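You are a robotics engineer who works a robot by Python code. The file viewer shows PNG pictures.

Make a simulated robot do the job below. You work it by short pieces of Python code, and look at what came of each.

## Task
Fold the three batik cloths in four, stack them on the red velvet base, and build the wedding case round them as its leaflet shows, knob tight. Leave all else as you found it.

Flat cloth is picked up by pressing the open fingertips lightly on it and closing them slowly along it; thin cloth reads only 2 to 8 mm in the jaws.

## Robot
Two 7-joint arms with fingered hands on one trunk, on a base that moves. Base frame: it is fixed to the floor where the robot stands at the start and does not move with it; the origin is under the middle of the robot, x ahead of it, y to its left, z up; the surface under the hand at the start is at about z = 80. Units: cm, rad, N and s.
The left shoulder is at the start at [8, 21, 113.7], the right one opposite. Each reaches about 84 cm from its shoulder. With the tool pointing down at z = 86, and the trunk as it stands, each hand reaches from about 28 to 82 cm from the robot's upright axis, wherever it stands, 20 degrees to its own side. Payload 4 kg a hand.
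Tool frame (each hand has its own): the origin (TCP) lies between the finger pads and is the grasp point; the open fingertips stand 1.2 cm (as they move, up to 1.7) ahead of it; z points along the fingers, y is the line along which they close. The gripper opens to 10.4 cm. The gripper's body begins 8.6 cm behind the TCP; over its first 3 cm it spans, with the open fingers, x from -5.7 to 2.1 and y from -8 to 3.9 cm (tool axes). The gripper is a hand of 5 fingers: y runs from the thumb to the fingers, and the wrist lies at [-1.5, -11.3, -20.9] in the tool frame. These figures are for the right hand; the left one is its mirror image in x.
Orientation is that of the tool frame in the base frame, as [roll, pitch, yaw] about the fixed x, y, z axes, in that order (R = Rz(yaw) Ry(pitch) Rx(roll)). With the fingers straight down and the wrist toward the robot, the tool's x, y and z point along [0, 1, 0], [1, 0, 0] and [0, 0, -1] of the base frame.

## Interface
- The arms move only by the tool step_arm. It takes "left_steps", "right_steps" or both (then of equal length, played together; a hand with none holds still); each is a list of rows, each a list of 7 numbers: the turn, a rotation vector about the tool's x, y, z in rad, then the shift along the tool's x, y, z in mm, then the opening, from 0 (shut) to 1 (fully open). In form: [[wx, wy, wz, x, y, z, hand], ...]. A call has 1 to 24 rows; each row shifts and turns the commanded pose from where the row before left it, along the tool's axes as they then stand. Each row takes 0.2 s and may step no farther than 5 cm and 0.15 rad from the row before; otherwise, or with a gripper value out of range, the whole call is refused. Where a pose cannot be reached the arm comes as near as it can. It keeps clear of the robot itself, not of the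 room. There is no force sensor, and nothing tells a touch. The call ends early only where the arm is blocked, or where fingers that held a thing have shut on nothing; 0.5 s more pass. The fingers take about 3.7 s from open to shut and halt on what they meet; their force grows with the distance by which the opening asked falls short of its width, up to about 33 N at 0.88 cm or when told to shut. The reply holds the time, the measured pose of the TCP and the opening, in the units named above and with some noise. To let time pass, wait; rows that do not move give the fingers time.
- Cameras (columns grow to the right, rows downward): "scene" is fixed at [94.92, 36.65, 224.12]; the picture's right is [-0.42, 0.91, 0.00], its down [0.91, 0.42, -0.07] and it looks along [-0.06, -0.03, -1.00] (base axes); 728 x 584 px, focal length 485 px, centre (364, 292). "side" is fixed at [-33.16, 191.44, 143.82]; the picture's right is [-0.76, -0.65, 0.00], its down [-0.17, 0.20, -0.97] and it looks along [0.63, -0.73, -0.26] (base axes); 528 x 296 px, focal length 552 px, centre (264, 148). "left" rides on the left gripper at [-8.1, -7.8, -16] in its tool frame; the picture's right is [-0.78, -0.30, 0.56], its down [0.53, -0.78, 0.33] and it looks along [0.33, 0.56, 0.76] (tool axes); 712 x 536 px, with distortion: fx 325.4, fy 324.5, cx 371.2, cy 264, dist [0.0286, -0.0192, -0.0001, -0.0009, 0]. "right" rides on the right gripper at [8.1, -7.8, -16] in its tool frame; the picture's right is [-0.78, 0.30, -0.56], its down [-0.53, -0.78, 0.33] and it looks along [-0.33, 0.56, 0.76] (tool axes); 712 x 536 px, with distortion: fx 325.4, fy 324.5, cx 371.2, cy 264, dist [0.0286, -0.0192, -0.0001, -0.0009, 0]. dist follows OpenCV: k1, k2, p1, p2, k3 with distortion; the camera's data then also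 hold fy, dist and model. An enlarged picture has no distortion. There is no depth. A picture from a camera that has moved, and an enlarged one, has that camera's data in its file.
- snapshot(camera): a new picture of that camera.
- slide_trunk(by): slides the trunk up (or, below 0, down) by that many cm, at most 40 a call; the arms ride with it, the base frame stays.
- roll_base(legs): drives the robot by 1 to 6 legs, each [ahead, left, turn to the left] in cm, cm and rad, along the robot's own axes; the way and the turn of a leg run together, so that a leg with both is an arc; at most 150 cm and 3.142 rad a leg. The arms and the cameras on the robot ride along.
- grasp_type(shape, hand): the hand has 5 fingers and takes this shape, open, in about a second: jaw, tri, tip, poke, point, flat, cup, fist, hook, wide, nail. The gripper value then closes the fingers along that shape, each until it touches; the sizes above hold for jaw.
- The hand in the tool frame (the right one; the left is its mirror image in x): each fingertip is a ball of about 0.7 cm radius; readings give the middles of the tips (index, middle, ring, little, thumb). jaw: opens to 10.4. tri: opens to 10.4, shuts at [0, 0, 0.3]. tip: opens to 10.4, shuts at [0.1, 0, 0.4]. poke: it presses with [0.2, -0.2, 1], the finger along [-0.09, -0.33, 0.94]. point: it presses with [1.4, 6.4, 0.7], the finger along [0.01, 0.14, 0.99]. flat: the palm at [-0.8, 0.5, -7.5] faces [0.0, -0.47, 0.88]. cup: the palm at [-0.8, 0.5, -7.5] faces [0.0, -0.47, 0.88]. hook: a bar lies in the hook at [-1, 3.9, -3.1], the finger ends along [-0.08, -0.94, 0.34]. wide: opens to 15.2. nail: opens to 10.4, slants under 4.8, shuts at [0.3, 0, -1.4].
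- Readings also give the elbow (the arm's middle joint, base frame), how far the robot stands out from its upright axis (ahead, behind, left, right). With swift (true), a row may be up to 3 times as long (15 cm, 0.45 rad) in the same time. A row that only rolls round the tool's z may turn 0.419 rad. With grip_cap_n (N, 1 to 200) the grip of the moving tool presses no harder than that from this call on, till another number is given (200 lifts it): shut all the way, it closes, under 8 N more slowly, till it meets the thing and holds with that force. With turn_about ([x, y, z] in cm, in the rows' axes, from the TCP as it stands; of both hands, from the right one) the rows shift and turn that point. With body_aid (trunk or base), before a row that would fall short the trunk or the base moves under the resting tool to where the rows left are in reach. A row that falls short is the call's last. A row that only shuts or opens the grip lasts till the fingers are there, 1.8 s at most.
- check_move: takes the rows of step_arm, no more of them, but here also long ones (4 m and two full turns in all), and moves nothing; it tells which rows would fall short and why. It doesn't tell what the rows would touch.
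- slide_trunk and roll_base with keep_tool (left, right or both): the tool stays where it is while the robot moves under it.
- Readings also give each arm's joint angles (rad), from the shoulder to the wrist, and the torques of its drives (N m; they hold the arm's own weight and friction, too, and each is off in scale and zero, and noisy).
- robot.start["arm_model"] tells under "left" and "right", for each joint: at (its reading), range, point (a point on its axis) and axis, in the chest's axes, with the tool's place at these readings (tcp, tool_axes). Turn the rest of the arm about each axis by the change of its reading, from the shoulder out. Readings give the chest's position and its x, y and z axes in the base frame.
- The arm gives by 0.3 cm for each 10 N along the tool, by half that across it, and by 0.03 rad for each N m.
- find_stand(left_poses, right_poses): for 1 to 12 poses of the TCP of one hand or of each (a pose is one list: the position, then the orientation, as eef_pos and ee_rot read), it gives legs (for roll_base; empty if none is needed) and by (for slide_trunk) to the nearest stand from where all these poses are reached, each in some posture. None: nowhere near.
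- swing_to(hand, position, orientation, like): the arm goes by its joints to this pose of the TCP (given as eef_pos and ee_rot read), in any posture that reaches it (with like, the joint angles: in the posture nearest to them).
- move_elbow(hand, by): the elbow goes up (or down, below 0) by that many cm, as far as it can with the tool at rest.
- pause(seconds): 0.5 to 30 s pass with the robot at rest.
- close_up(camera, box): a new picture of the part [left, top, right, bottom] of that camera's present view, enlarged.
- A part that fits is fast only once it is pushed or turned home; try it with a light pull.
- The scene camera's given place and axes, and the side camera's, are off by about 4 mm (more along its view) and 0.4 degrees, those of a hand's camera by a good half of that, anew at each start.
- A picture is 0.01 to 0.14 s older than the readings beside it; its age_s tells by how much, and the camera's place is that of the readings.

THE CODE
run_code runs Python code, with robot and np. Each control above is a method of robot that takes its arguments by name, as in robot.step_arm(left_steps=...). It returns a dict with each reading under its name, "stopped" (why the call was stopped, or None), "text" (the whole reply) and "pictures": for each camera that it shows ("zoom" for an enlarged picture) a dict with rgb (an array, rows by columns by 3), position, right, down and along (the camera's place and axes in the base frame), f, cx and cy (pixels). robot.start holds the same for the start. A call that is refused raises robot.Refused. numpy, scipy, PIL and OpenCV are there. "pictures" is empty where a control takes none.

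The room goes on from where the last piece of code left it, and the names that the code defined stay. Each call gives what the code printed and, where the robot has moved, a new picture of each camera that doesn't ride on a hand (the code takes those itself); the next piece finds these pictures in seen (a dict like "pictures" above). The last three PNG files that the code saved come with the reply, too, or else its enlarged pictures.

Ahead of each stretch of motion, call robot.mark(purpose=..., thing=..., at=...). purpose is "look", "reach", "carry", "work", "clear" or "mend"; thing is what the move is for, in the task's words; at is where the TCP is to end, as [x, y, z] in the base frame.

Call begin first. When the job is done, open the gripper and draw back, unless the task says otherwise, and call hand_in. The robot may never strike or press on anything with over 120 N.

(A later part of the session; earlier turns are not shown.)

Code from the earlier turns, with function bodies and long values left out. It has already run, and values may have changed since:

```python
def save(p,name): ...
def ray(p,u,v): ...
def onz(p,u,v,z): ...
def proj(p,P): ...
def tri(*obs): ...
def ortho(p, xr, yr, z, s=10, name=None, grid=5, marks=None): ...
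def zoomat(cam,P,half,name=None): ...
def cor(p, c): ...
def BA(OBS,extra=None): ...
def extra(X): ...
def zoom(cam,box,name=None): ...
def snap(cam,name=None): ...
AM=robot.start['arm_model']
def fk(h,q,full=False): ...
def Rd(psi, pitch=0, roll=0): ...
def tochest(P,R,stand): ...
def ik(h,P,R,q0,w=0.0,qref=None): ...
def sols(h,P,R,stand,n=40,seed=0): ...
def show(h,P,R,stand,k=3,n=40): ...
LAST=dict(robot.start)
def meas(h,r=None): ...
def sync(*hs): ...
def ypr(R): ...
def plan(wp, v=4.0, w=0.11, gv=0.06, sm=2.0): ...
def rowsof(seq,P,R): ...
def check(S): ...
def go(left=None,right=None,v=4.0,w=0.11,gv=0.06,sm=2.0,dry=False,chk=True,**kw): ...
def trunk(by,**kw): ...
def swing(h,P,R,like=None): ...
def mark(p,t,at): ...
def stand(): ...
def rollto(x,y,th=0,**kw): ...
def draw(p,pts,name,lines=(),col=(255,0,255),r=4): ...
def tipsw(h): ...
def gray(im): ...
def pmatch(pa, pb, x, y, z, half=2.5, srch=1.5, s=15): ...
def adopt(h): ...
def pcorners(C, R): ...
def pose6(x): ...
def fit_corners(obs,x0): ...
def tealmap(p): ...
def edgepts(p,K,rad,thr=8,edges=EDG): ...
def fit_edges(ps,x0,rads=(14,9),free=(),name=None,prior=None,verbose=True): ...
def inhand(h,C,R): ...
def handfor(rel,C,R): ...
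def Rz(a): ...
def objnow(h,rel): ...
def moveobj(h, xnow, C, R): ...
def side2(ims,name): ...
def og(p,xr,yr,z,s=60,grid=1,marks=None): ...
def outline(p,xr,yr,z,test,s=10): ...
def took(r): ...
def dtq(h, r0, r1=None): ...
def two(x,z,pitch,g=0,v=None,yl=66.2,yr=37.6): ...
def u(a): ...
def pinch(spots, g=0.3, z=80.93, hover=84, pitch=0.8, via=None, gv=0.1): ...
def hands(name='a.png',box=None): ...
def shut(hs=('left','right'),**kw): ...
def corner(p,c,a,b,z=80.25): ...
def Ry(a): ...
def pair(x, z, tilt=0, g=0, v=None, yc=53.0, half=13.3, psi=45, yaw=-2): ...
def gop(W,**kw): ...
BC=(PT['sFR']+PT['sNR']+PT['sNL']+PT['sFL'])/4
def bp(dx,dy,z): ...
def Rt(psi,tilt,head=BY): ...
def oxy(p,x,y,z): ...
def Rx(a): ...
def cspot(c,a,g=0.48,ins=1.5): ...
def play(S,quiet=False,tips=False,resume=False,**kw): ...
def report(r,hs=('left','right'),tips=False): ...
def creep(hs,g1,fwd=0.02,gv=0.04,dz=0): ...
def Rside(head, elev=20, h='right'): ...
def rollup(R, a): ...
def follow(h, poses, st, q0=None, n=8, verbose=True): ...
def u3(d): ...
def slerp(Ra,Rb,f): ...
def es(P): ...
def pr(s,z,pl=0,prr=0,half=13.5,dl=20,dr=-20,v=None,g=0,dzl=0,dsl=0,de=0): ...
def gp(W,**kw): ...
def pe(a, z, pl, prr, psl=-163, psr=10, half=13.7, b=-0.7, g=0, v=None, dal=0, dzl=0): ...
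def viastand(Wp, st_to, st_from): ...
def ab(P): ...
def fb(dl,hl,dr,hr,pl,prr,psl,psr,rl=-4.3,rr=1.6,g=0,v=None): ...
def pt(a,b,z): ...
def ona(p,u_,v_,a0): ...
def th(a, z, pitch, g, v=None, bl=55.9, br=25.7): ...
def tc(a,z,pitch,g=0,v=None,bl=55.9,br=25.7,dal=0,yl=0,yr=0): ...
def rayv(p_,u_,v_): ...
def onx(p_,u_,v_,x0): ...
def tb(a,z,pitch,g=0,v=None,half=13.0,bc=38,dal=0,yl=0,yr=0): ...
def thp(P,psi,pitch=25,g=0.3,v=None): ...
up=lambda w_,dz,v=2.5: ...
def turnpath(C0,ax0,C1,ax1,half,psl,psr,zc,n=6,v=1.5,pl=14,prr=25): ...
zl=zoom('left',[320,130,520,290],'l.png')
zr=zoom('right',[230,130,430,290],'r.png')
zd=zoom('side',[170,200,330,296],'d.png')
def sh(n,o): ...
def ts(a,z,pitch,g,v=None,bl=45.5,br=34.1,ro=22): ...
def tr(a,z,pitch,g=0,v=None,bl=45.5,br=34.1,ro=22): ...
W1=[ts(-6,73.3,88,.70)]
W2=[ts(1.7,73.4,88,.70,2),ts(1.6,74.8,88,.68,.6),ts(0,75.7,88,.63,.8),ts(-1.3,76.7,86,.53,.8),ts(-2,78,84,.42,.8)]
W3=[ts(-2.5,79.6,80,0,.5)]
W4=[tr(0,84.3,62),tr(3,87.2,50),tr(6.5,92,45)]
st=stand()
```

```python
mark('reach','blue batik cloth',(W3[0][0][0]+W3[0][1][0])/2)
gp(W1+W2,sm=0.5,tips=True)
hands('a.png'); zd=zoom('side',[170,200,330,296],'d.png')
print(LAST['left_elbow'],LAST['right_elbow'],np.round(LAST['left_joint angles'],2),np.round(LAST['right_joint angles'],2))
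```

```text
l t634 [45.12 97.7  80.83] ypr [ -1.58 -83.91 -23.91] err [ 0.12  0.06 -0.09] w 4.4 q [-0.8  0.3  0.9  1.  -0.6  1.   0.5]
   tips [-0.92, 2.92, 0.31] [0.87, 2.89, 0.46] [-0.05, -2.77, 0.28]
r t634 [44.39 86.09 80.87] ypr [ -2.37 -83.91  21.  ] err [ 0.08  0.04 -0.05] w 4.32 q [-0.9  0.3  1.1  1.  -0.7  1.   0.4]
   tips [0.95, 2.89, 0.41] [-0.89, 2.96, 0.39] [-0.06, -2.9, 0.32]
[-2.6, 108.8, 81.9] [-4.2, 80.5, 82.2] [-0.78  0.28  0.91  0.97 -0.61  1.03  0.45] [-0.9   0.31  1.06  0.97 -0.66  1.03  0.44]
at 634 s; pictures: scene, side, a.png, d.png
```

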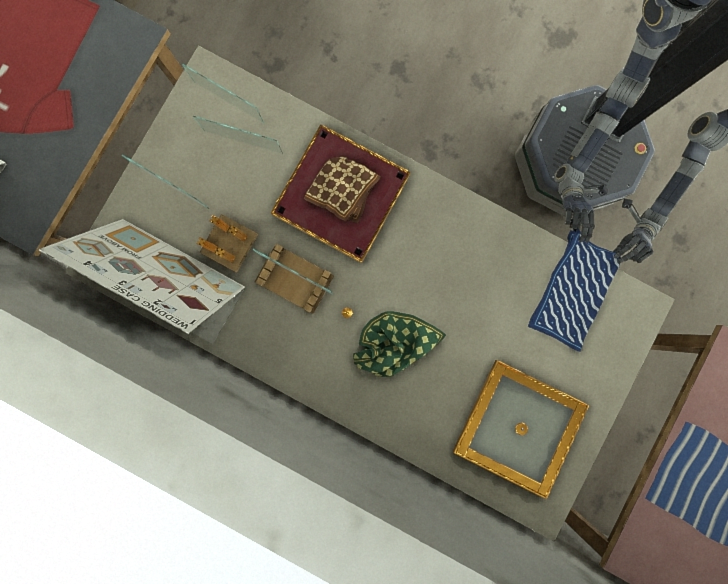

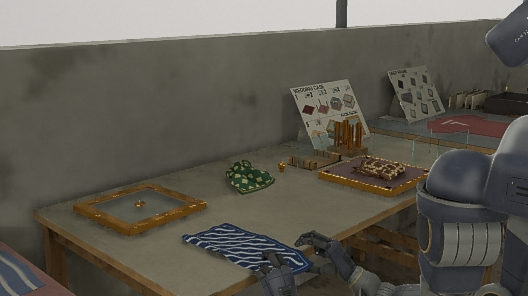

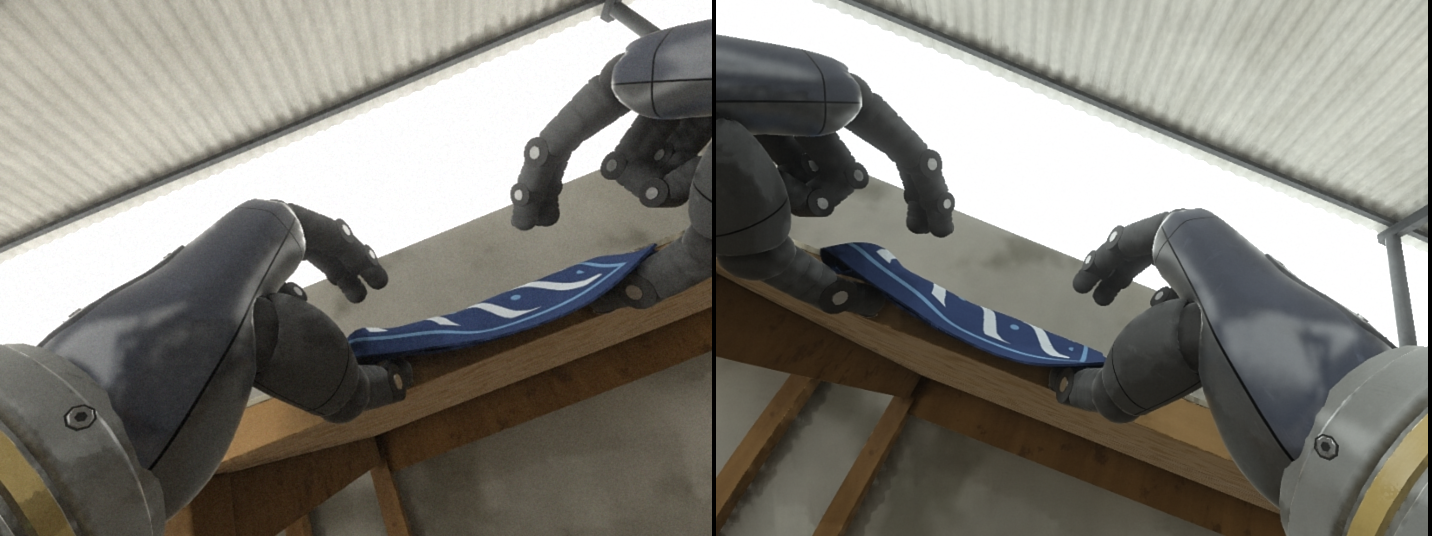

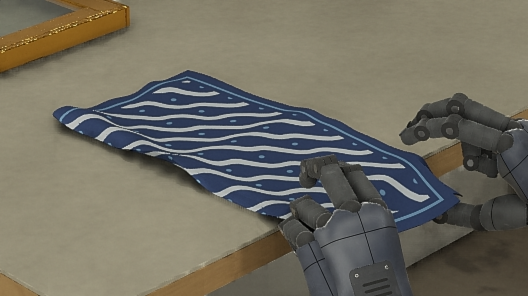

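```python
gp(W3,sm=0,tips=True)
shut(grip_cap_n=10)
hands('a.png'); zd=zoom('side',[170,200,330,296],'d.png'); zs=zoomat('scene',pt(5,40,80),70,'s.png')
```

```text
l t636 [44.39 97.72 80.27] ypr [ -2.3  -80.22 -23.2 ] err [ 0.06  0.04 -0.08] w 0.0 q [-0.9  0.2  0.9  1.1 -0.6  0.9  0.5]
   tips [-0.89, 0.45, 0.51] [0.96, 0.63, 0.45] [0.01, -1.06, 0.45]
r t636 [43.67 86.13 80.35] ypr [ -2.33 -80.42  21.11] err [ 0.04  0.04 -0.  ] w 0.0 q [-1.   0.3  1.1  1.1 -0.6  0.9  0.4]
   tips [0.91, 0.53, 0.53] [-0.93, 0.6, 0.47] [-0.01, -1.03, 0.33]
l t638 [44.4  97.71 80.27] ypr [ -2.3  -80.22 -23.2 ] err [ 0.07  0.03 -0.08] w 0.0 q [-0.9  0.2  0.9  1.1 -0.6  0.9  0.5]
   tips [-0.91, 0.35, 0.48] [0.97, 0.49, 0.62] [-0.01, -1.03, 0.51]
r t638 [43.63 86.15 80.45] ypr [ -2.51 -80.29  21.19] err [-0.    0.06  0.1 ] w 0.0 q [-1.   0.2  1.1  1.1 -0.6  0.9  0.4]
   tips [0.94, 0.33, 0.42] [-0.68, 0.43, 0.51] [-0.02, -0.99, 0.4]
at 638 s; pictures: scene, side, a.png, d.png, s.png
```

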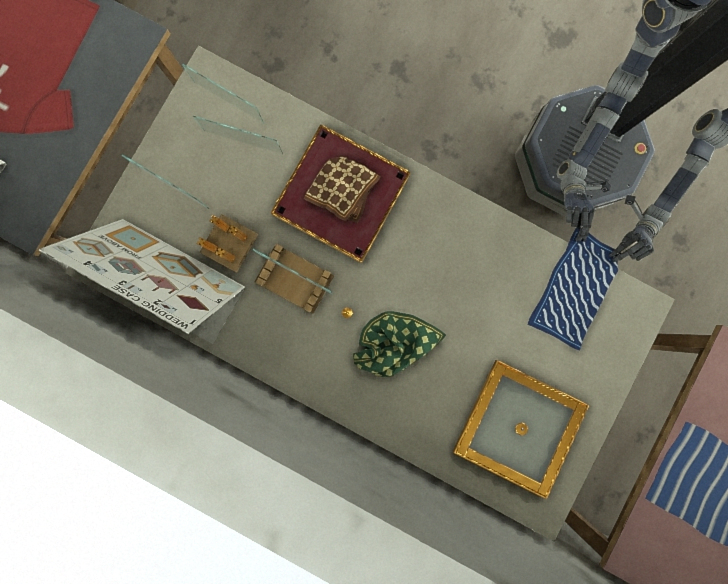

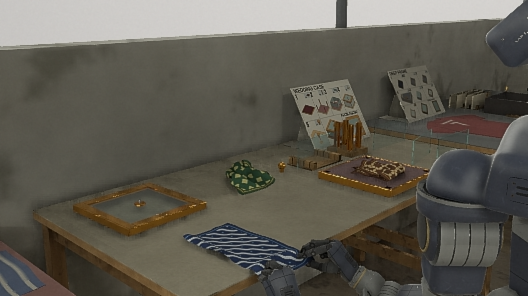

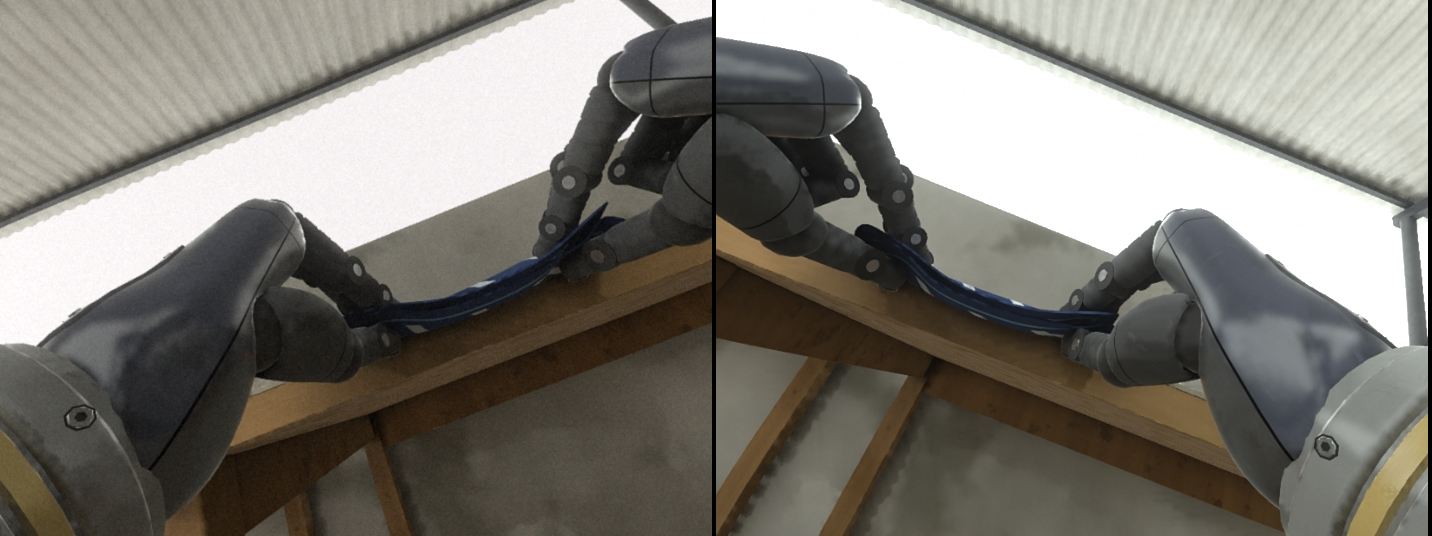

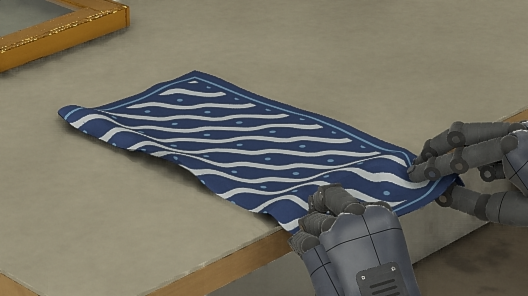

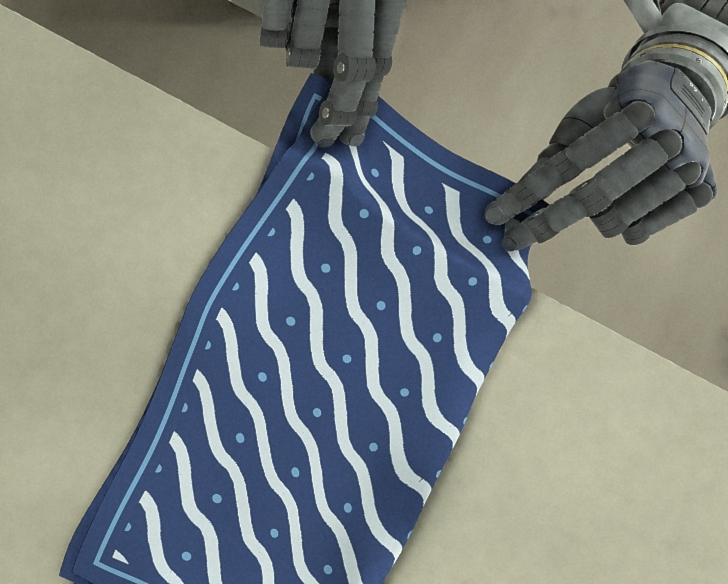

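```python
print(np.round(AM['left']['range'],2)); print(np.round(AM['right']['range'],2)); print(ab(np.array([*BC[:2],80])))
kb=dict(bl=-29.1,br=-40.7)
U=[tr(10,119,35,**kb),tr(18,108,35,**kb),tr(27,98,35,**kb),tr(35,90.5,40,**kb),tr(25,89.5,48,**kb),tr(14.5,88,52,**kb)]
for sx,cz in [(-8,118),(-3,118),(-3,124),(2,124)]:
    print(sx,cz)
    follow('left',[w_[0][:2] for w_ in U],(sx,20,-3.4,cz),q0=[0,0.5,0.3,1.9,-0.5,0,0.5])
```

```text
[[-1.87  1.87]
 [-1.15  2.16]
 [-2.57  2.57]
 [ 0.03  2.57]
 [-2.86  2.86]
 [-2.01  2.01]
 [-3.    3.  ]]
[[-1.87  1.87]
 [-1.15  2.16]
 [-2.57  2.57]
 [ 0.03  2.57]
 [-2.86  2.86]
 [-2.01  2.01]
 [-3.    3.  ]]
[ 20.1 -35.7  80. ]
-8 118
l [ 52.5  22.4 119. ] err 0.00 margin 0.59 (j6) [ 0.1  1.  -0.3  1.8  0.3 -1.4  0.5]
l [ 60.5  21.9 108. ] err 0.00 margin 1.04 (j6) [ 0.1  0.8 -0.4  1.5  0.3 -1.   0.4]
l [69.4 21.3 98. ] err 0.00 margin 0.96 (j4) [ 0.1  0.9 -0.4  1.   0.4 -0.5  0.2]
l [77.4 20.9 90.5] err 4.76 margin 0.00 (j4) [-0.1  1.3  0.1  0.   2.2 -0.3 -2.1]
l [67.5 21.5 89.5] err 0.00 margin 0.88 (j4) [ 0.1  0.7 -0.4  0.9  1.8 -0.  -1.3]
l [57.  22.1 88. ] err 0.00 margin 1.04 (j5) [ 0.1  0.3 -0.3  1.3  1.8 -0.1 -1.5]
-3 118
l [ 52.5  22.4 119. ] err 0.00 margin 0.45 (j6) [ 0.1  1.  -0.3  2.   0.2 -1.6  0.5]
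l [ 60.5  21.9 108. ] err 0.00 margin 0.83 (j4) [ 0.1  0.7 -0.4  1.7  0.2 -1.1  0.4]
l [69.4 21.3 98. ] err 0.00 margin 1.23 (j4) [ 0.1  0.7 -0.4  1.3  0.3 -0.6  0.3]
l [77.4 20.9 90.5] err 0.00 margin 0.60 (j4) [ 0.1  0.9 -0.7  0.6  0.7 -0.1  0.1]
l [67.5 21.5 89.5] err 0.00 margin 1.13 (j4) [ 0.1  0.5 -0.5  1.2  0.4 -0.1  0. ]
l [57.  22.1 88. ] err 0.00 margin 1.06 (j4) [ 0.6  0.1 -0.9  1.5  0.4  0.  -0.1]
-3 124
l [ 52.5  22.4 119. ] err 0.00 margin 0.53 (j4) [ 0.1  0.7 -0.4  2.   0.2 -1.4  0.5]
l [ 60.5  21.9 108. ] err 0.00 margin 0.86 (j4) [ 0.1  0.6 -0.4  1.7  0.2 -0.9  0.4]
l [69.4 21.3 98. ] err 0.00 margin 1.14 (j4) [ 0.1  0.6 -0.4  1.2  0.3 -0.5  0.3]
l [77.4 20.9 90.5] err 0.00 margin 0.34 (j4) [ 0.1  1.  -1.1  0.4  0.8  0.2  0.4]
l [67.5 21.5 89.5] err 0.00 margin 0.94 (j4) [ 0.2  0.5 -0.7  1.   0.7  0.1 -0.1]
l [57.  22.1 88. ] err 0.00 margin 1.11 (j1) [ 0.8  0.2 -1.1  1.3  0.4  0.2  0. ]
2 124
l [ 52.5  22.4 119. ] err 0.00 margin 0.36 (j4) [ 0.1  0.7 -0.4  2.2  0.1 -1.5  0.5]
l [ 60.5  21.9 108. ] err 0.00 margin 0.67 (j4) [ 0.1  0.4 -0.4  1.9  0.1 -1.   0.4]
l [69.4 21.3 98. ] err 0.00 margin 1.16 (j4) [ 0.1  0.5 -0.4  1.4  0.2 -0.5  0.3]
l [77.4 20.9 90.5] err 0.00 margin 0.76 (j4) [ 0.1  0.7 -0.6  0.8  0.4 -0.   0.3]
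l [67.5 21.5 89.5] err 0.00 margin 1.16 (j4) [ 0.2  0.3 -0.6  1.2  0.3  0.1  0.2]
l [57.  22.1 88. ] err 0.00 margin 0.96 (j1) [ 0.9 -0.2 -1.   1.5 -0.9  0.3  1. ]
at 638 s; pictures: none, as the robot has not moved
```

```python
k0=dict(bl=45.65,br=33.95)
W=[tr(0,84.5,64,v=2,**k0),tr(3,90,50,v=2.5,**k0),tr(5,100,42,v=3,**k0),tr(2,110,36,v=3,**k0)]
print(gp(W,dry=True))
mark('carry','blue batik cloth',pt(2,39.8,119))
gp(W,tips=True)
trunk(9)
hands('a.png'); zd=snap('side','d.png')
print(LAST['left_elbow'],LAST['right_elbow'],np.round(LAST['left_joint angles'],2),np.round(LAST['right_joint angles'],2))
```

```text
14 rows every row is in reach
left fingertips at the last pose, as now bent (base frame): [[49.2, 96.5, 110.1], [50.0, 98.0, 109.6], [45.8, 102.4, 113.8], [45.9, 103.7, 113.8], [48.4, 97.3, 109.0]]
right fingertips at the last pose, as now bent (base frame): [[48.5, 86.8, 110.2], [48.9, 85.3, 109.7], [44.5, 81.3, 113.8], [44.4, 80.0, 113.9], [47.6, 86.0, 109.2]]
True
l t645 [ 48.94  97.48 109.93] ypr [ -3.46 -36.01 -21.94] err [-0.01  0.03 -0.07] w 0.0 q [ 0.3  1.  -0.6  1.7  0.4 -1.2  0.6]
   tips [-0.86, 0.21, 0.34] [0.9, 0.5, 0.62] [-0.01, -1.03, 0.51]
r t645 [ 48.21  85.78 110.14] ypr [ -3.23 -36.31  21.81] err [-0.04  0.01  0.14] w 0.0 q [ 0.2  1.  -0.6  1.7  0.3 -1.2  0.6]
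   tips [0.91, 0.29, 0.36] [-0.68, 0.43, 0.51] [-0.02, -0.99, 0.4]
chest [-14.92, 94.53, 120.15] None
[17.9, 122.2, 103.6] [15.1, 64.6, 103.5] [ 0.3   1.04 -0.6   1.7   0.39 -1.2   0.62] [ 0.25  1.04 -0.58  1.7   0.34 -1.22  0.63]
at 649 s; pictures: scene, side, a.png, d.png
```

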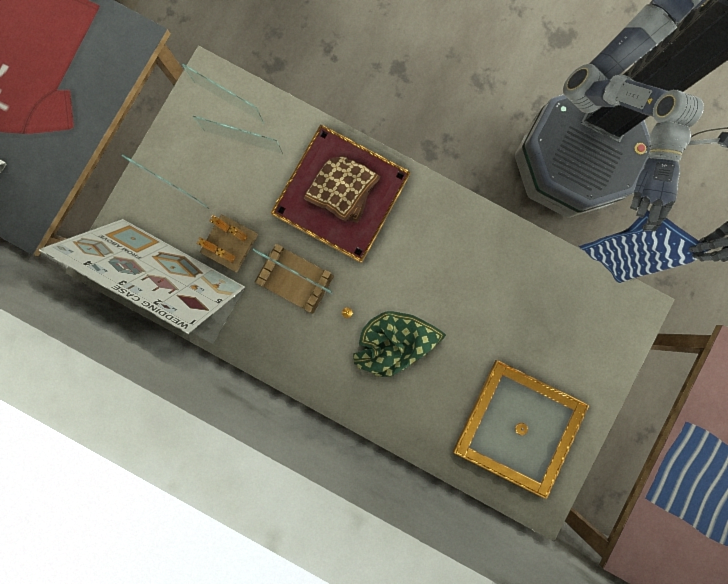

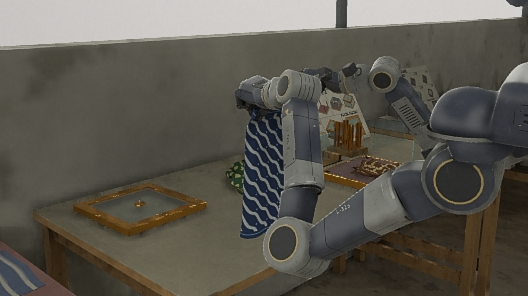

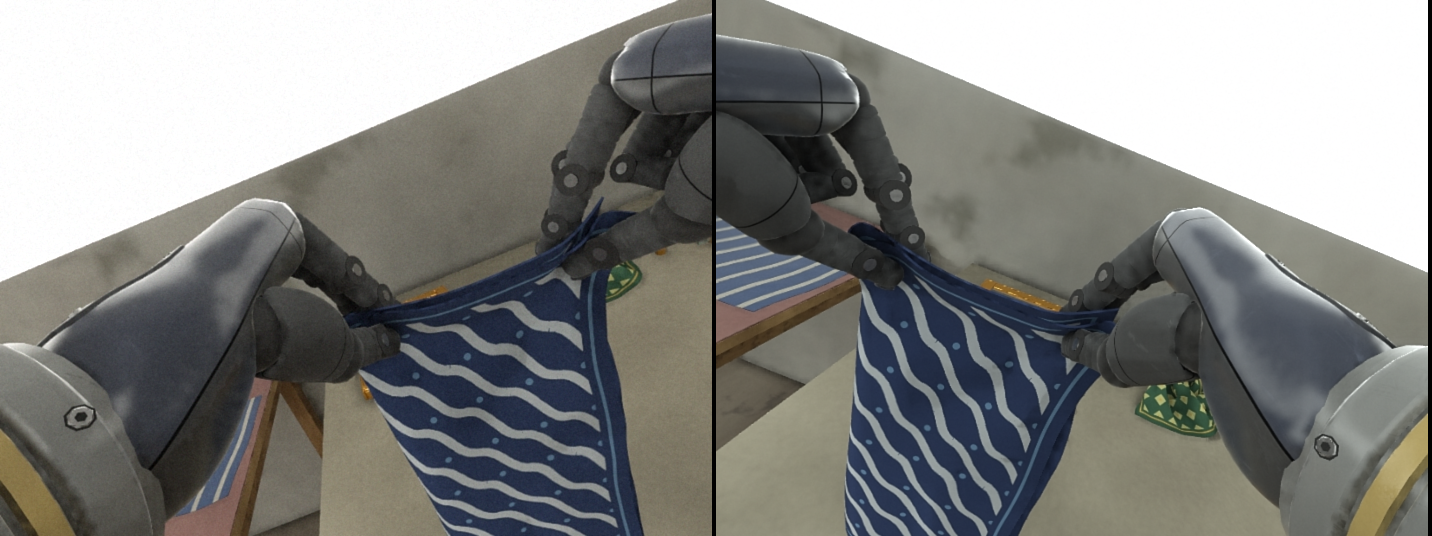

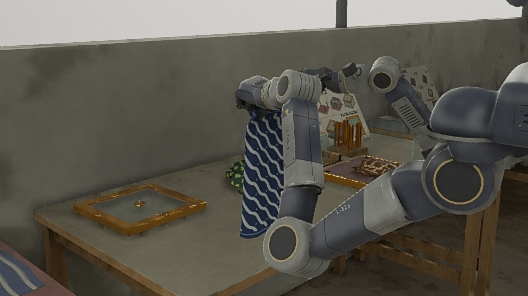

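```python
zs=zoom('scene',[570,195,720,315],'s.png'); zd=zoom('side',[200,180,330,253],'d.png')
```

```text
at 649 s; pictures: s.png, d.png
```

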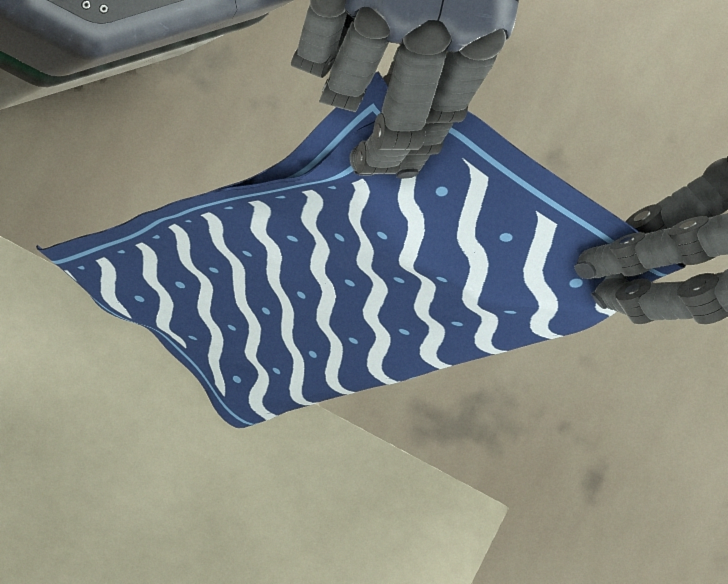

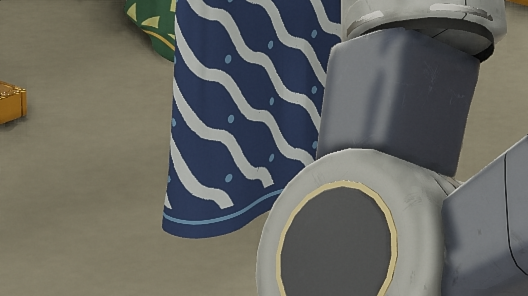

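```python
X=sh('left tail',[(zs,236,428),(zd,163,232)])
for u,v in [(38,247),(90,296),(150,331),(185,370),(215,412)]:
    P=onz(zs,u,v,X[2]); print(np.round(ab(P),1))
for u,v,z in [(379,72,120.8),(684,267,120.8)]: print(np.round(ab(onz(zs,u,v,z)),1))
print(ab(meas('left')[0]),ab(meas('right')[0]))
```

```text
left tail [53.36 98.82 87.25] [ 6.3 47.3 87.3] [0.08, 0.08]
[ 2.3 32.1 87.3]
[ 3.4 36.1 87.3]
[ 3.6 40.2 87.3]
[ 4.6 43.  87.3]
[ 6.  45.7 87.3]
[ -0.1  31.3 120.8]
[  1.3  47.2 120.8]
[  2.1  45.6 118.9] [  2.   33.9 119. ]
at 649 s; pictures: none, as the robot has not moved
```

```python
mark('carry','blue batik cloth',pt(10,-34.9,119))
trunk(3)
rollto(-0.5,19.7,-3.05)
print(ab(meas('left')[0]),ab(meas('right')[0]))
kb=dict(bl=-29.05,br=-40.75)
W=[tr(10,119.5,18,v=2,**kb)]
print(gp(W,dry=True))
```

```text
chest [-14.88, 94.54, 123.05] None
base [ -1.    18.48  -3.65 123.05] None
[ 20.8 -30.  121.9] [ 20.7 -41.7 122.1]
8 rows every row is in reach
left fingertips at the last pose, as now bent (base frame): [[52.7, 21.3, 119.6], [53.3, 22.9, 118.9], [50.8, 27.2, 124.3], [50.8, 28.5, 124.2], [51.7, 22.2, 118.8]]
right fingertips at the last pose, as now bent (base frame): [[52.0, 11.6, 119.5], [52.4, 10.2, 118.9], [49.5, 6.0, 124.3], [49.3, 4.7, 124.1], [51.0, 10.9, 118.8]]
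True
at 655 s; pictures: scene, side
```

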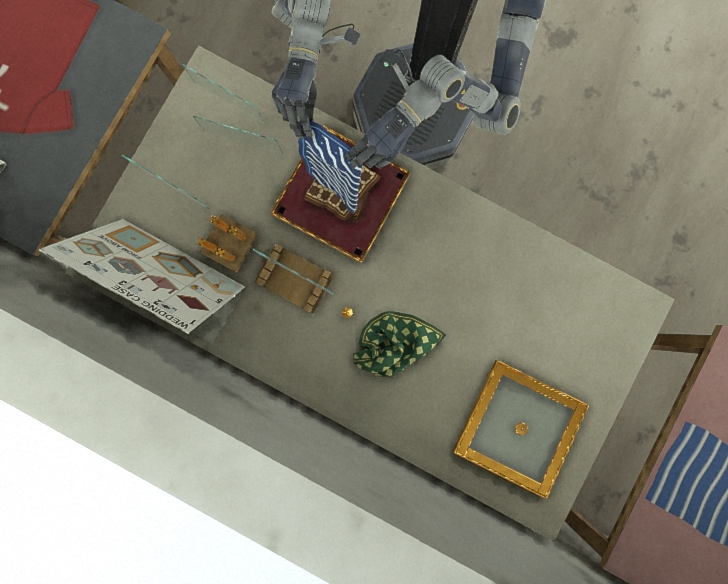

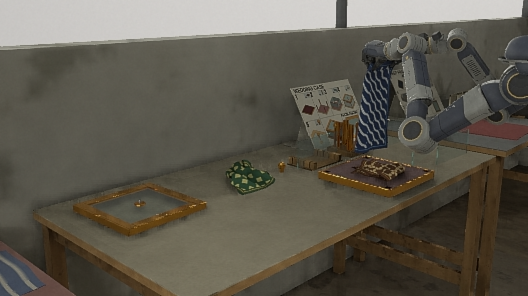

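```python
W=[tr(9,119.3,18,v=1.6,**kb)]
gp(W)
zs=zoomat('scene',pt(12,-35,92),70,'s.png'); zd=zoomat('side',pt(14,-35,90),60,'d.png'); hands('a.png')
print(np.round(LAST['left_joint angles'],2),np.round(LAST['right_joint angles'],2))
```

```text
l t658 [ 51.47  22.42 119.36] ypr [ -3.43 -18.2  -21.89] err [-0.01 -0.04  0.06] w 0.0 q [ 0.3  1.1 -0.5  2.   0.6 -1.8  0.8]
r t658 [ 50.87  10.72 119.28] ypr [ -3.32 -18.1   21.87] err [ 0.09 -0.07 -0.02] w 0.0 q [ 0.2  1.1 -0.5  2.   0.5 -1.8  0.8]
[ 0.32  1.07 -0.55  1.98  0.56 -1.76  0.8 ] [ 0.22  1.07 -0.55  1.95  0.48 -1.76  0.82]
at 659 s; pictures: scene, side, s.png, d.png, a.png
```

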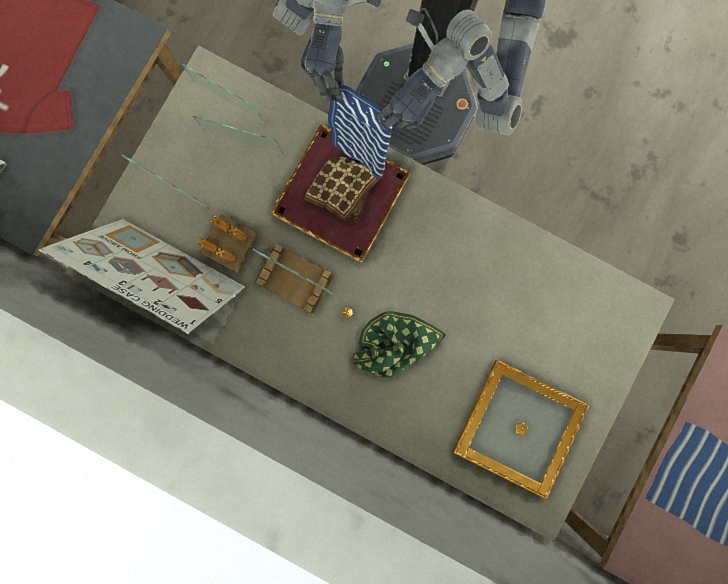

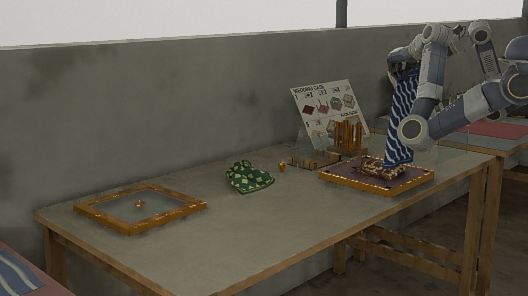

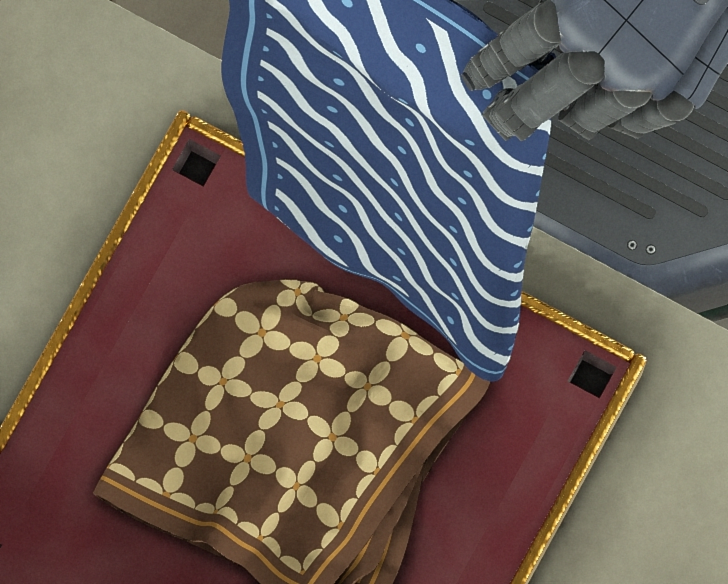

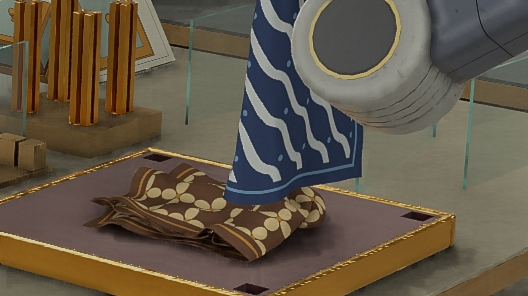

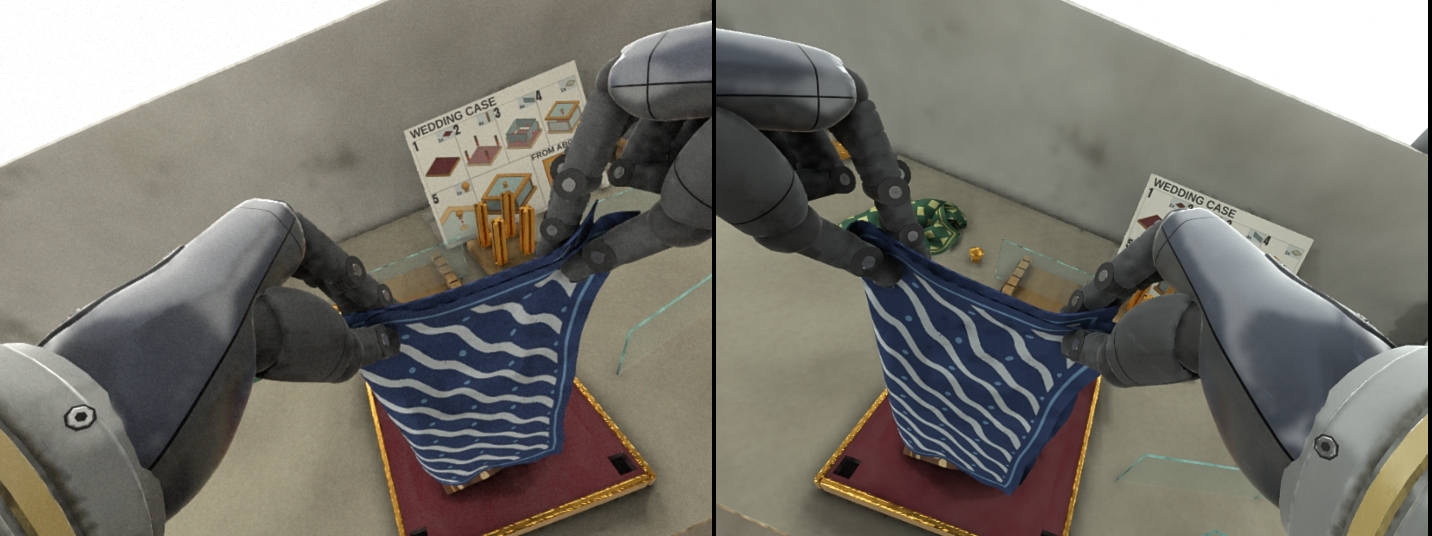

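```python
X=sh('left tail',[(zs,500,379),(zd,227,200)])
X2=sh('right tail',[(zs,250,195),(zd,361,176)])
for u,v in [(262,207),(340,270),(390,287),(450,345)]: print(np.round(ab(onz(zs,u,v,87.5)),1))
print('brown')
for u,v,z in [(225,295,85),(290,280,85.5),(400,318,85),(487,385,83.5),(95,492,84),(300,584,84)]: print(np.round(ab(onz(zs,u,v,z)),1))
```

```text
left tail [54.34 24.93 88.03] [ 11.7 -26.4  88. ] [0.29, 0.29]
right tail [50.79  7.91 86.99] [  9.2 -43.6  87. ] [0.64, 0.64]
[  9.1 -43.   87.5]
[ 10.1 -37.4  87.5]
[  9.6 -34.5  87.5]
[ 10.9 -30.   87.5]
brown
[ 13.8 -42.9  85. ]
[ 11.4 -40.   85.5]
[ 10.2 -33.6  85. ]
[ 10.8 -27.6  83.5]
[ 27.1 -44.1  84. ]
[ 26.1 -31.4  84. ]
at 659 s; pictures: none, as the robot has not moved
```

```python
kb=dict(bl=-29.55,br=-41.25)
W=[tr(9.3,117.2,18,v=1.2,**kb),tr(13.5,113.6,18,v=1.6,**kb),tr(21,107.2,20,v=2,**kb),tr(29,99.3,24,v=2,**kb)]
print(gp(W,dry=True))
mark('work','blue batik cloth',pt(13.6,-35.4,89))
gp(W,sm=1)
zs=zoomat('scene',pt(20,-35,88),70,'s.png'); zd=zoomat('side',pt(20,-35,90),60,'d.png'); hands('a.png')
print(np.round(LAST['left_joint angles'],2),np.round(LAST['right_joint angles'],2))
```

```text
18 rows every row is in reach
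left fingertips at the last pose, as now bent (base frame): [[71.7, 19.7, 99.5], [72.3, 21.3, 98.8], [69.3, 25.6, 103.9], [69.3, 26.9, 103.8], [70.7, 20.6, 98.5]]
right fingertips at the last pose, as now bent (base frame): [[71.0, 10.0, 99.3], [71.3, 8.5, 98.8], [68.0, 4.4, 103.8], [67.7, 3.1, 103.7], [70.0, 9.2, 98.5]]
True
l t663 [71.44 20.74 99.36] ypr [ -3.21 -24.   -21.98] err [ 0.02 -0.03  0.06] w 0.0 q [ 0.3  0.8 -0.7  1.2  0.4 -0.7  0.5]
r t663 [70.73  9.   99.23] ypr [ -3.57 -23.98  22.11] err [ 0.01 -0.09 -0.07] w 0.0 q [ 0.2  0.8 -0.6  1.2  0.4 -0.7  0.5]
[ 0.25  0.83 -0.66  1.2   0.42 -0.75  0.47] [ 0.19  0.83 -0.63  1.18  0.38 -0.74  0.49]
at 663 s; pictures: scene, side, s.png, d.png, a.png
```

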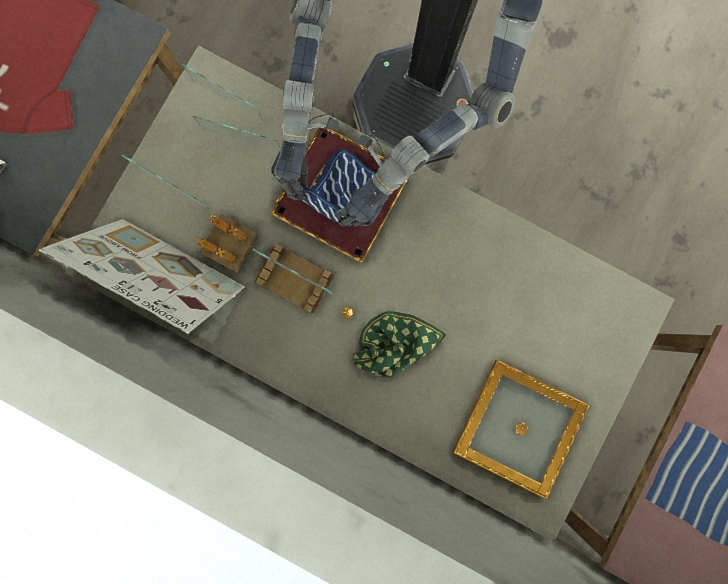

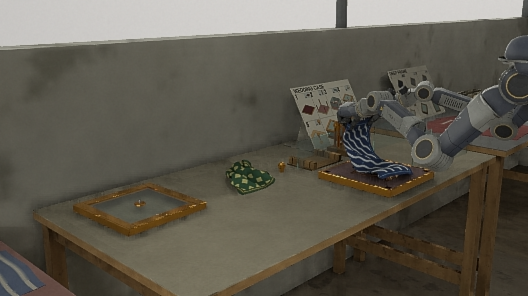

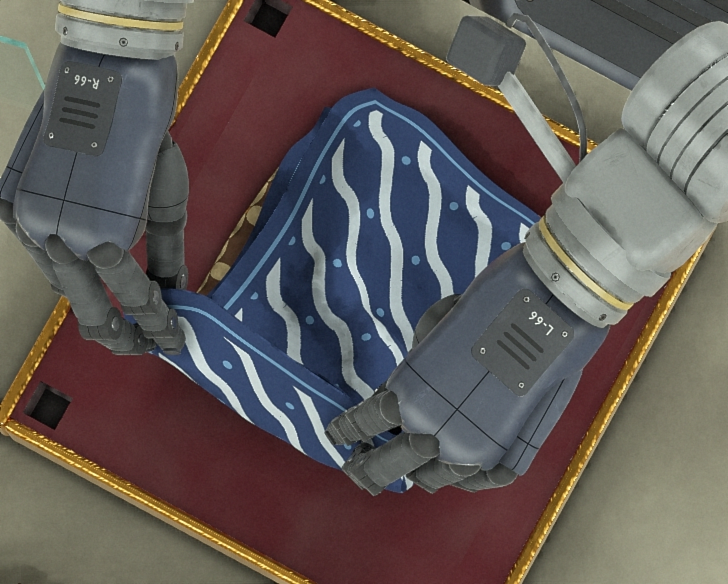

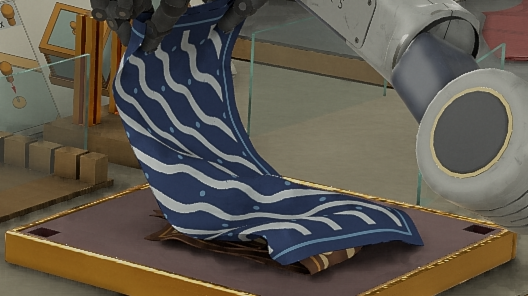

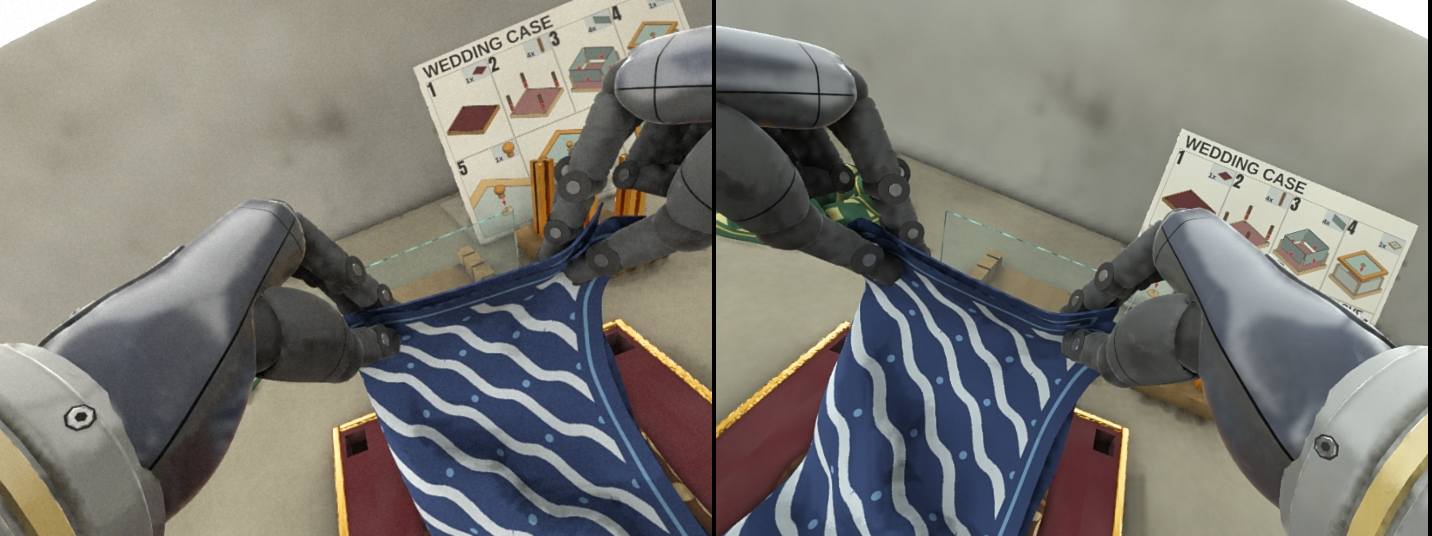

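```python
X=sh('right tail',[(zs,371,88),(zd,422,243)])
print(np.round(ab(onz(zd,283,263,84.3)),1), np.round(ab(onz(zs,470,172,85.3)),1), np.round(ab(onz(zs,540,215,85)),1), np.round(ab(onz(zs,210,300,86)),1), np.round(ab(onz(zs,280,170,85.5)),1))
print(LAST['left_elbow'],LAST['right_elbow'])
W=[tr(35,92.5,30,v=2,**kb),tr(34.5,90.7,36,v=1.2,**kb),tr(30,90.5,44,v=1.6,**kb),tr(22,90.2,50,v=1.6,**kb),tr(16,89.6,52,v=1.6,**kb)]
st=stand()
for i,h in enumerate(['left','right']):
    o=follow(h,[w_[i][:2] for w_ in W],st)
    for q,_,_ in o:
        el=fk(h,q,True)[2][3]; print('  elbow',np.round(Rz(st[2])@el+[st[0]+.3,st[1],st[3]],1))
print(gp(W,dry=True))
```

```text
right tail [49.97 10.31 82.88] [  8.2 -41.3  82.9] [0.09, 0.09]
[ 11.3 -24.8  84.3] [ 10.5 -33.6  85.3] [ 10.7 -29.   85. ] [ 24.  -42.8  86. ] [ 15.5 -43.   85.5]
[28.6, 44.0, 101.5] [25.6, -9.6, 101.6]
l [77.4 20.4 92.5] err 0.00 margin 0.68 (j4) [ 0.2  0.9 -0.7  0.7  0.6 -0.3  0.3]
l [76.9 20.4 90.7] err 0.00 margin 0.67 (j4) [ 0.2  0.8 -0.8  0.7  0.6 -0.1  0.2]
l [72.4 20.7 90.5] err 0.00 margin 0.91 (j4) [ 0.2  0.6 -0.7  0.9  0.5 -0.   0.2]
l [64.4 21.2 90.2] err 0.00 margin 1.22 (j4) [ 0.4  0.3 -0.8  1.3  0.4  0.1  0.1]
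l [58.4 21.5 89.6] err 0.00 margin 0.89 (j1) [ 1.   0.1 -1.3  1.4  0.2  0.1  0.2]
  elbow [ 31.   42.3 103.5]
  elbow [ 29.7  42.5 102.1]
  elbow [24.  42.5 97.6]
  elbow [15.5 43.1 94.1]
  elbow [ 9.3 43.2 93.3]
r [76.7  8.7 92.5] err 0.00 margin 0.65 (j4) [ 0.1  0.9 -0.7  0.7  0.6 -0.3  0.3]
r [76.2  8.8 90.7] err 0.00 margin 0.64 (j4) [ 0.1  0.8 -0.7  0.7  0.5 -0.1  0.3]
r [71.7  9.  90.5] err 0.00 margin 0.89 (j4) [ 0.1  0.6 -0.5  0.9  0.4 -0.   0.2]
r [63.7  9.5 90.2] err 0.00 margin 1.20 (j4) [ 0.2  0.3 -0.6  1.2  0.3  0.1  0.1]
r [57.7  9.9 89.6] err 0.00 margin 1.16 (j4) [ 0.6  0.1 -0.9  1.4  0.1  0.1  0.2]
  elbow [ 28.2  -7.9 103.8]
  elbow [ 26.7  -7.7 102.2]
  elbow [21.  -6.8 97.5]
  elbow [12.5 -6.2 94. ]
  elbow [ 6.3 -5.5 93.1]
20 rows every row is in reach
left fingertips at the last pose, as now bent (base frame): [[58.7, 20.4, 89.8], [59.5, 22.0, 89.5], [54.5, 26.5, 92.5], [54.5, 27.7, 92.4], [58.2, 21.3, 88.6]]
right fingertips at the last pose, as now bent (base frame): [[57.9, 10.8, 89.7], [58.5, 9.3, 89.4], [53.1, 5.3, 92.4], [53.0, 4.0, 92.2], [57.4, 10.0, 88.5]]
True
at 663 s; pictures: scene, side
```

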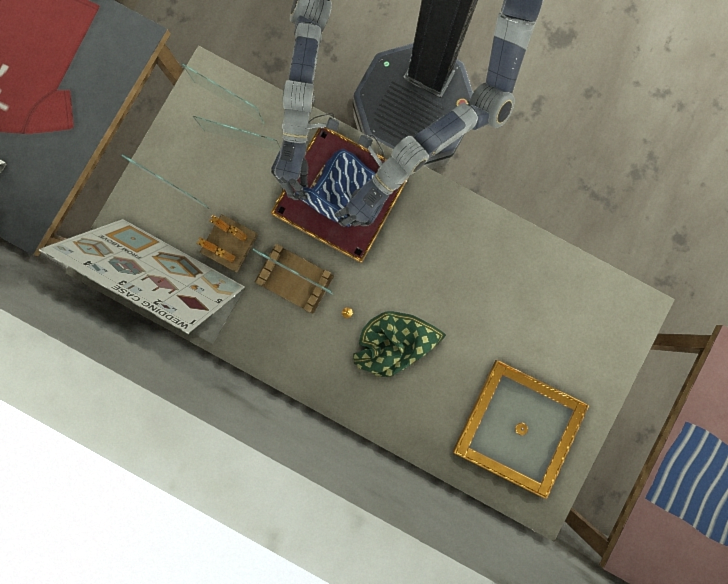

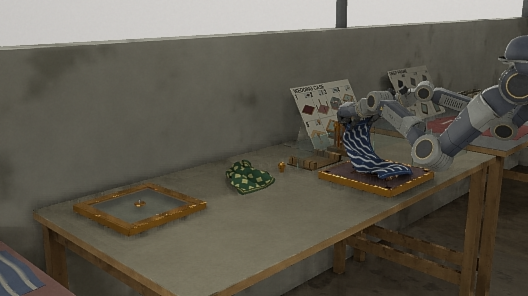

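```python
kb=dict(bl=-30.2,br=-41.9)
W=[tr(34,96.5,26,v=1.6,**kb),tr(37,92.5,30,v=1.6,**kb)]
gp(W,sm=1)
zs=zoomat('scene',pt(20,-35,88),70,'s.png'); zd=zoomat('side',pt(20,-35,90),60,'d.png'); hands('a.png')
print(np.round(LAST['left_joint angles'],2),np.round(LAST['right_joint angles'],2))
```

```text
l t666 [79.44 19.61 92.53] ypr [ -3.59 -30.13 -21.8 ] err [ 0.08 -0.04  0.03] w 0.0 q [ 0.1  1.  -0.7  0.6  0.8 -0.2  0.2]
r t666 [78.64  7.86 92.4 ] ypr [ -3.2  -29.92  22.02] err [-0.03 -0.11 -0.1 ] w 0.0 q [ 0.1  1.  -0.7  0.6  0.8 -0.2  0.1]
[ 0.1   1.   -0.75  0.58  0.78 -0.22  0.17] [ 0.08  0.99 -0.7   0.56  0.8  -0.23  0.11]
at 665 s; pictures: scene, side, s.png, d.png, a.png
```

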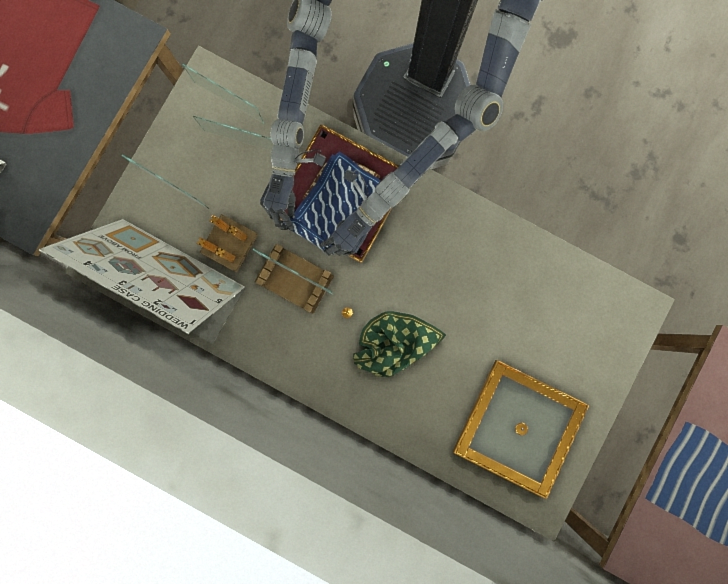

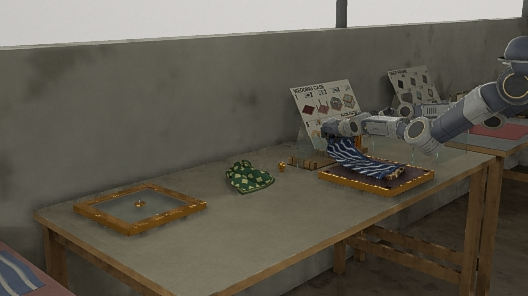

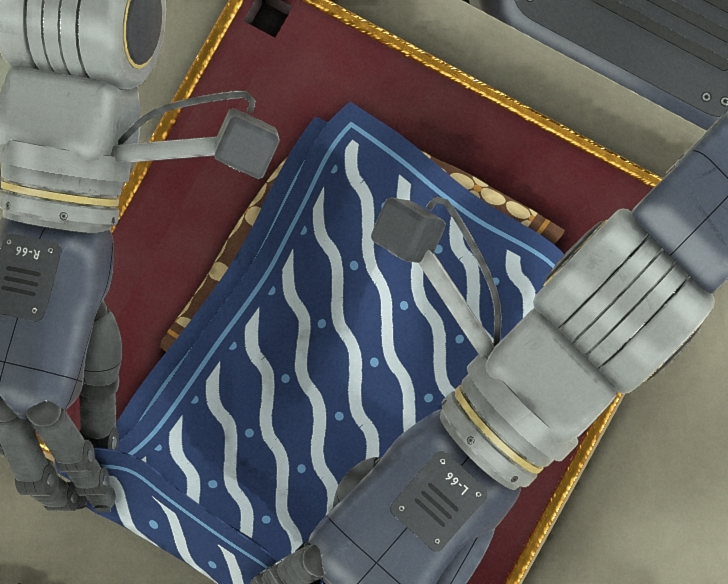

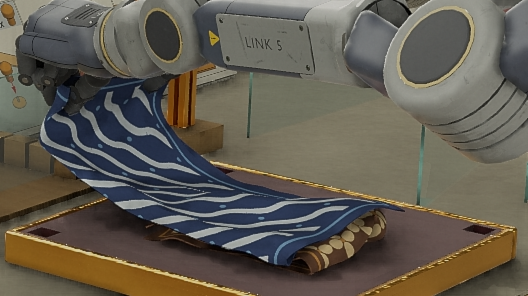

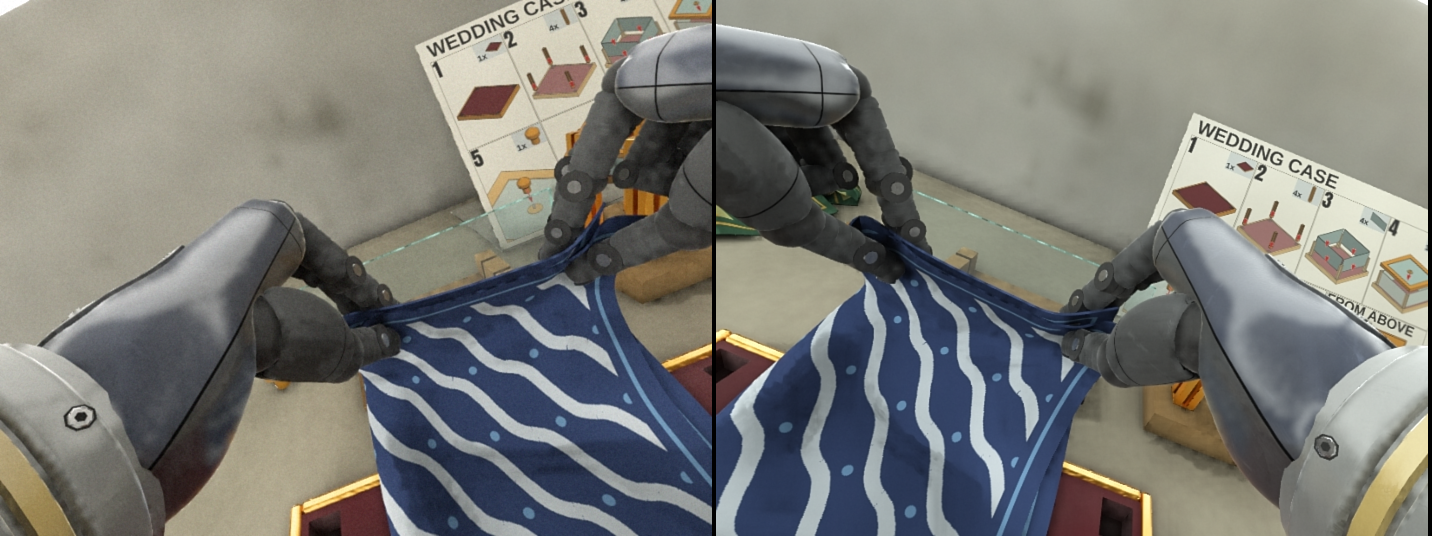

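```python
X=sh('right tail',[(zs,352,101),(zd,405,211)])
print(np.round(ab(onz(zd,288,266,84.0)),1), np.round(ab(onz(zs,565,255,84.5)),1), np.round(ab(onz(zs,315,117,85.5)),1), np.round(ab(onz(zs,120,420,87)),1))
```

```text
right tail [51.81 10.08 85.21] [ 10.1 -41.4  85.2] [0.05, 0.05]
[ 11.1 -25.3  84. ] [ 11.9 -26.8  84.5] [ 11.9 -42.8  85.5] [ 32.5 -43.7  87. ]
at 665 s; pictures: none, as the robot has not moved
```

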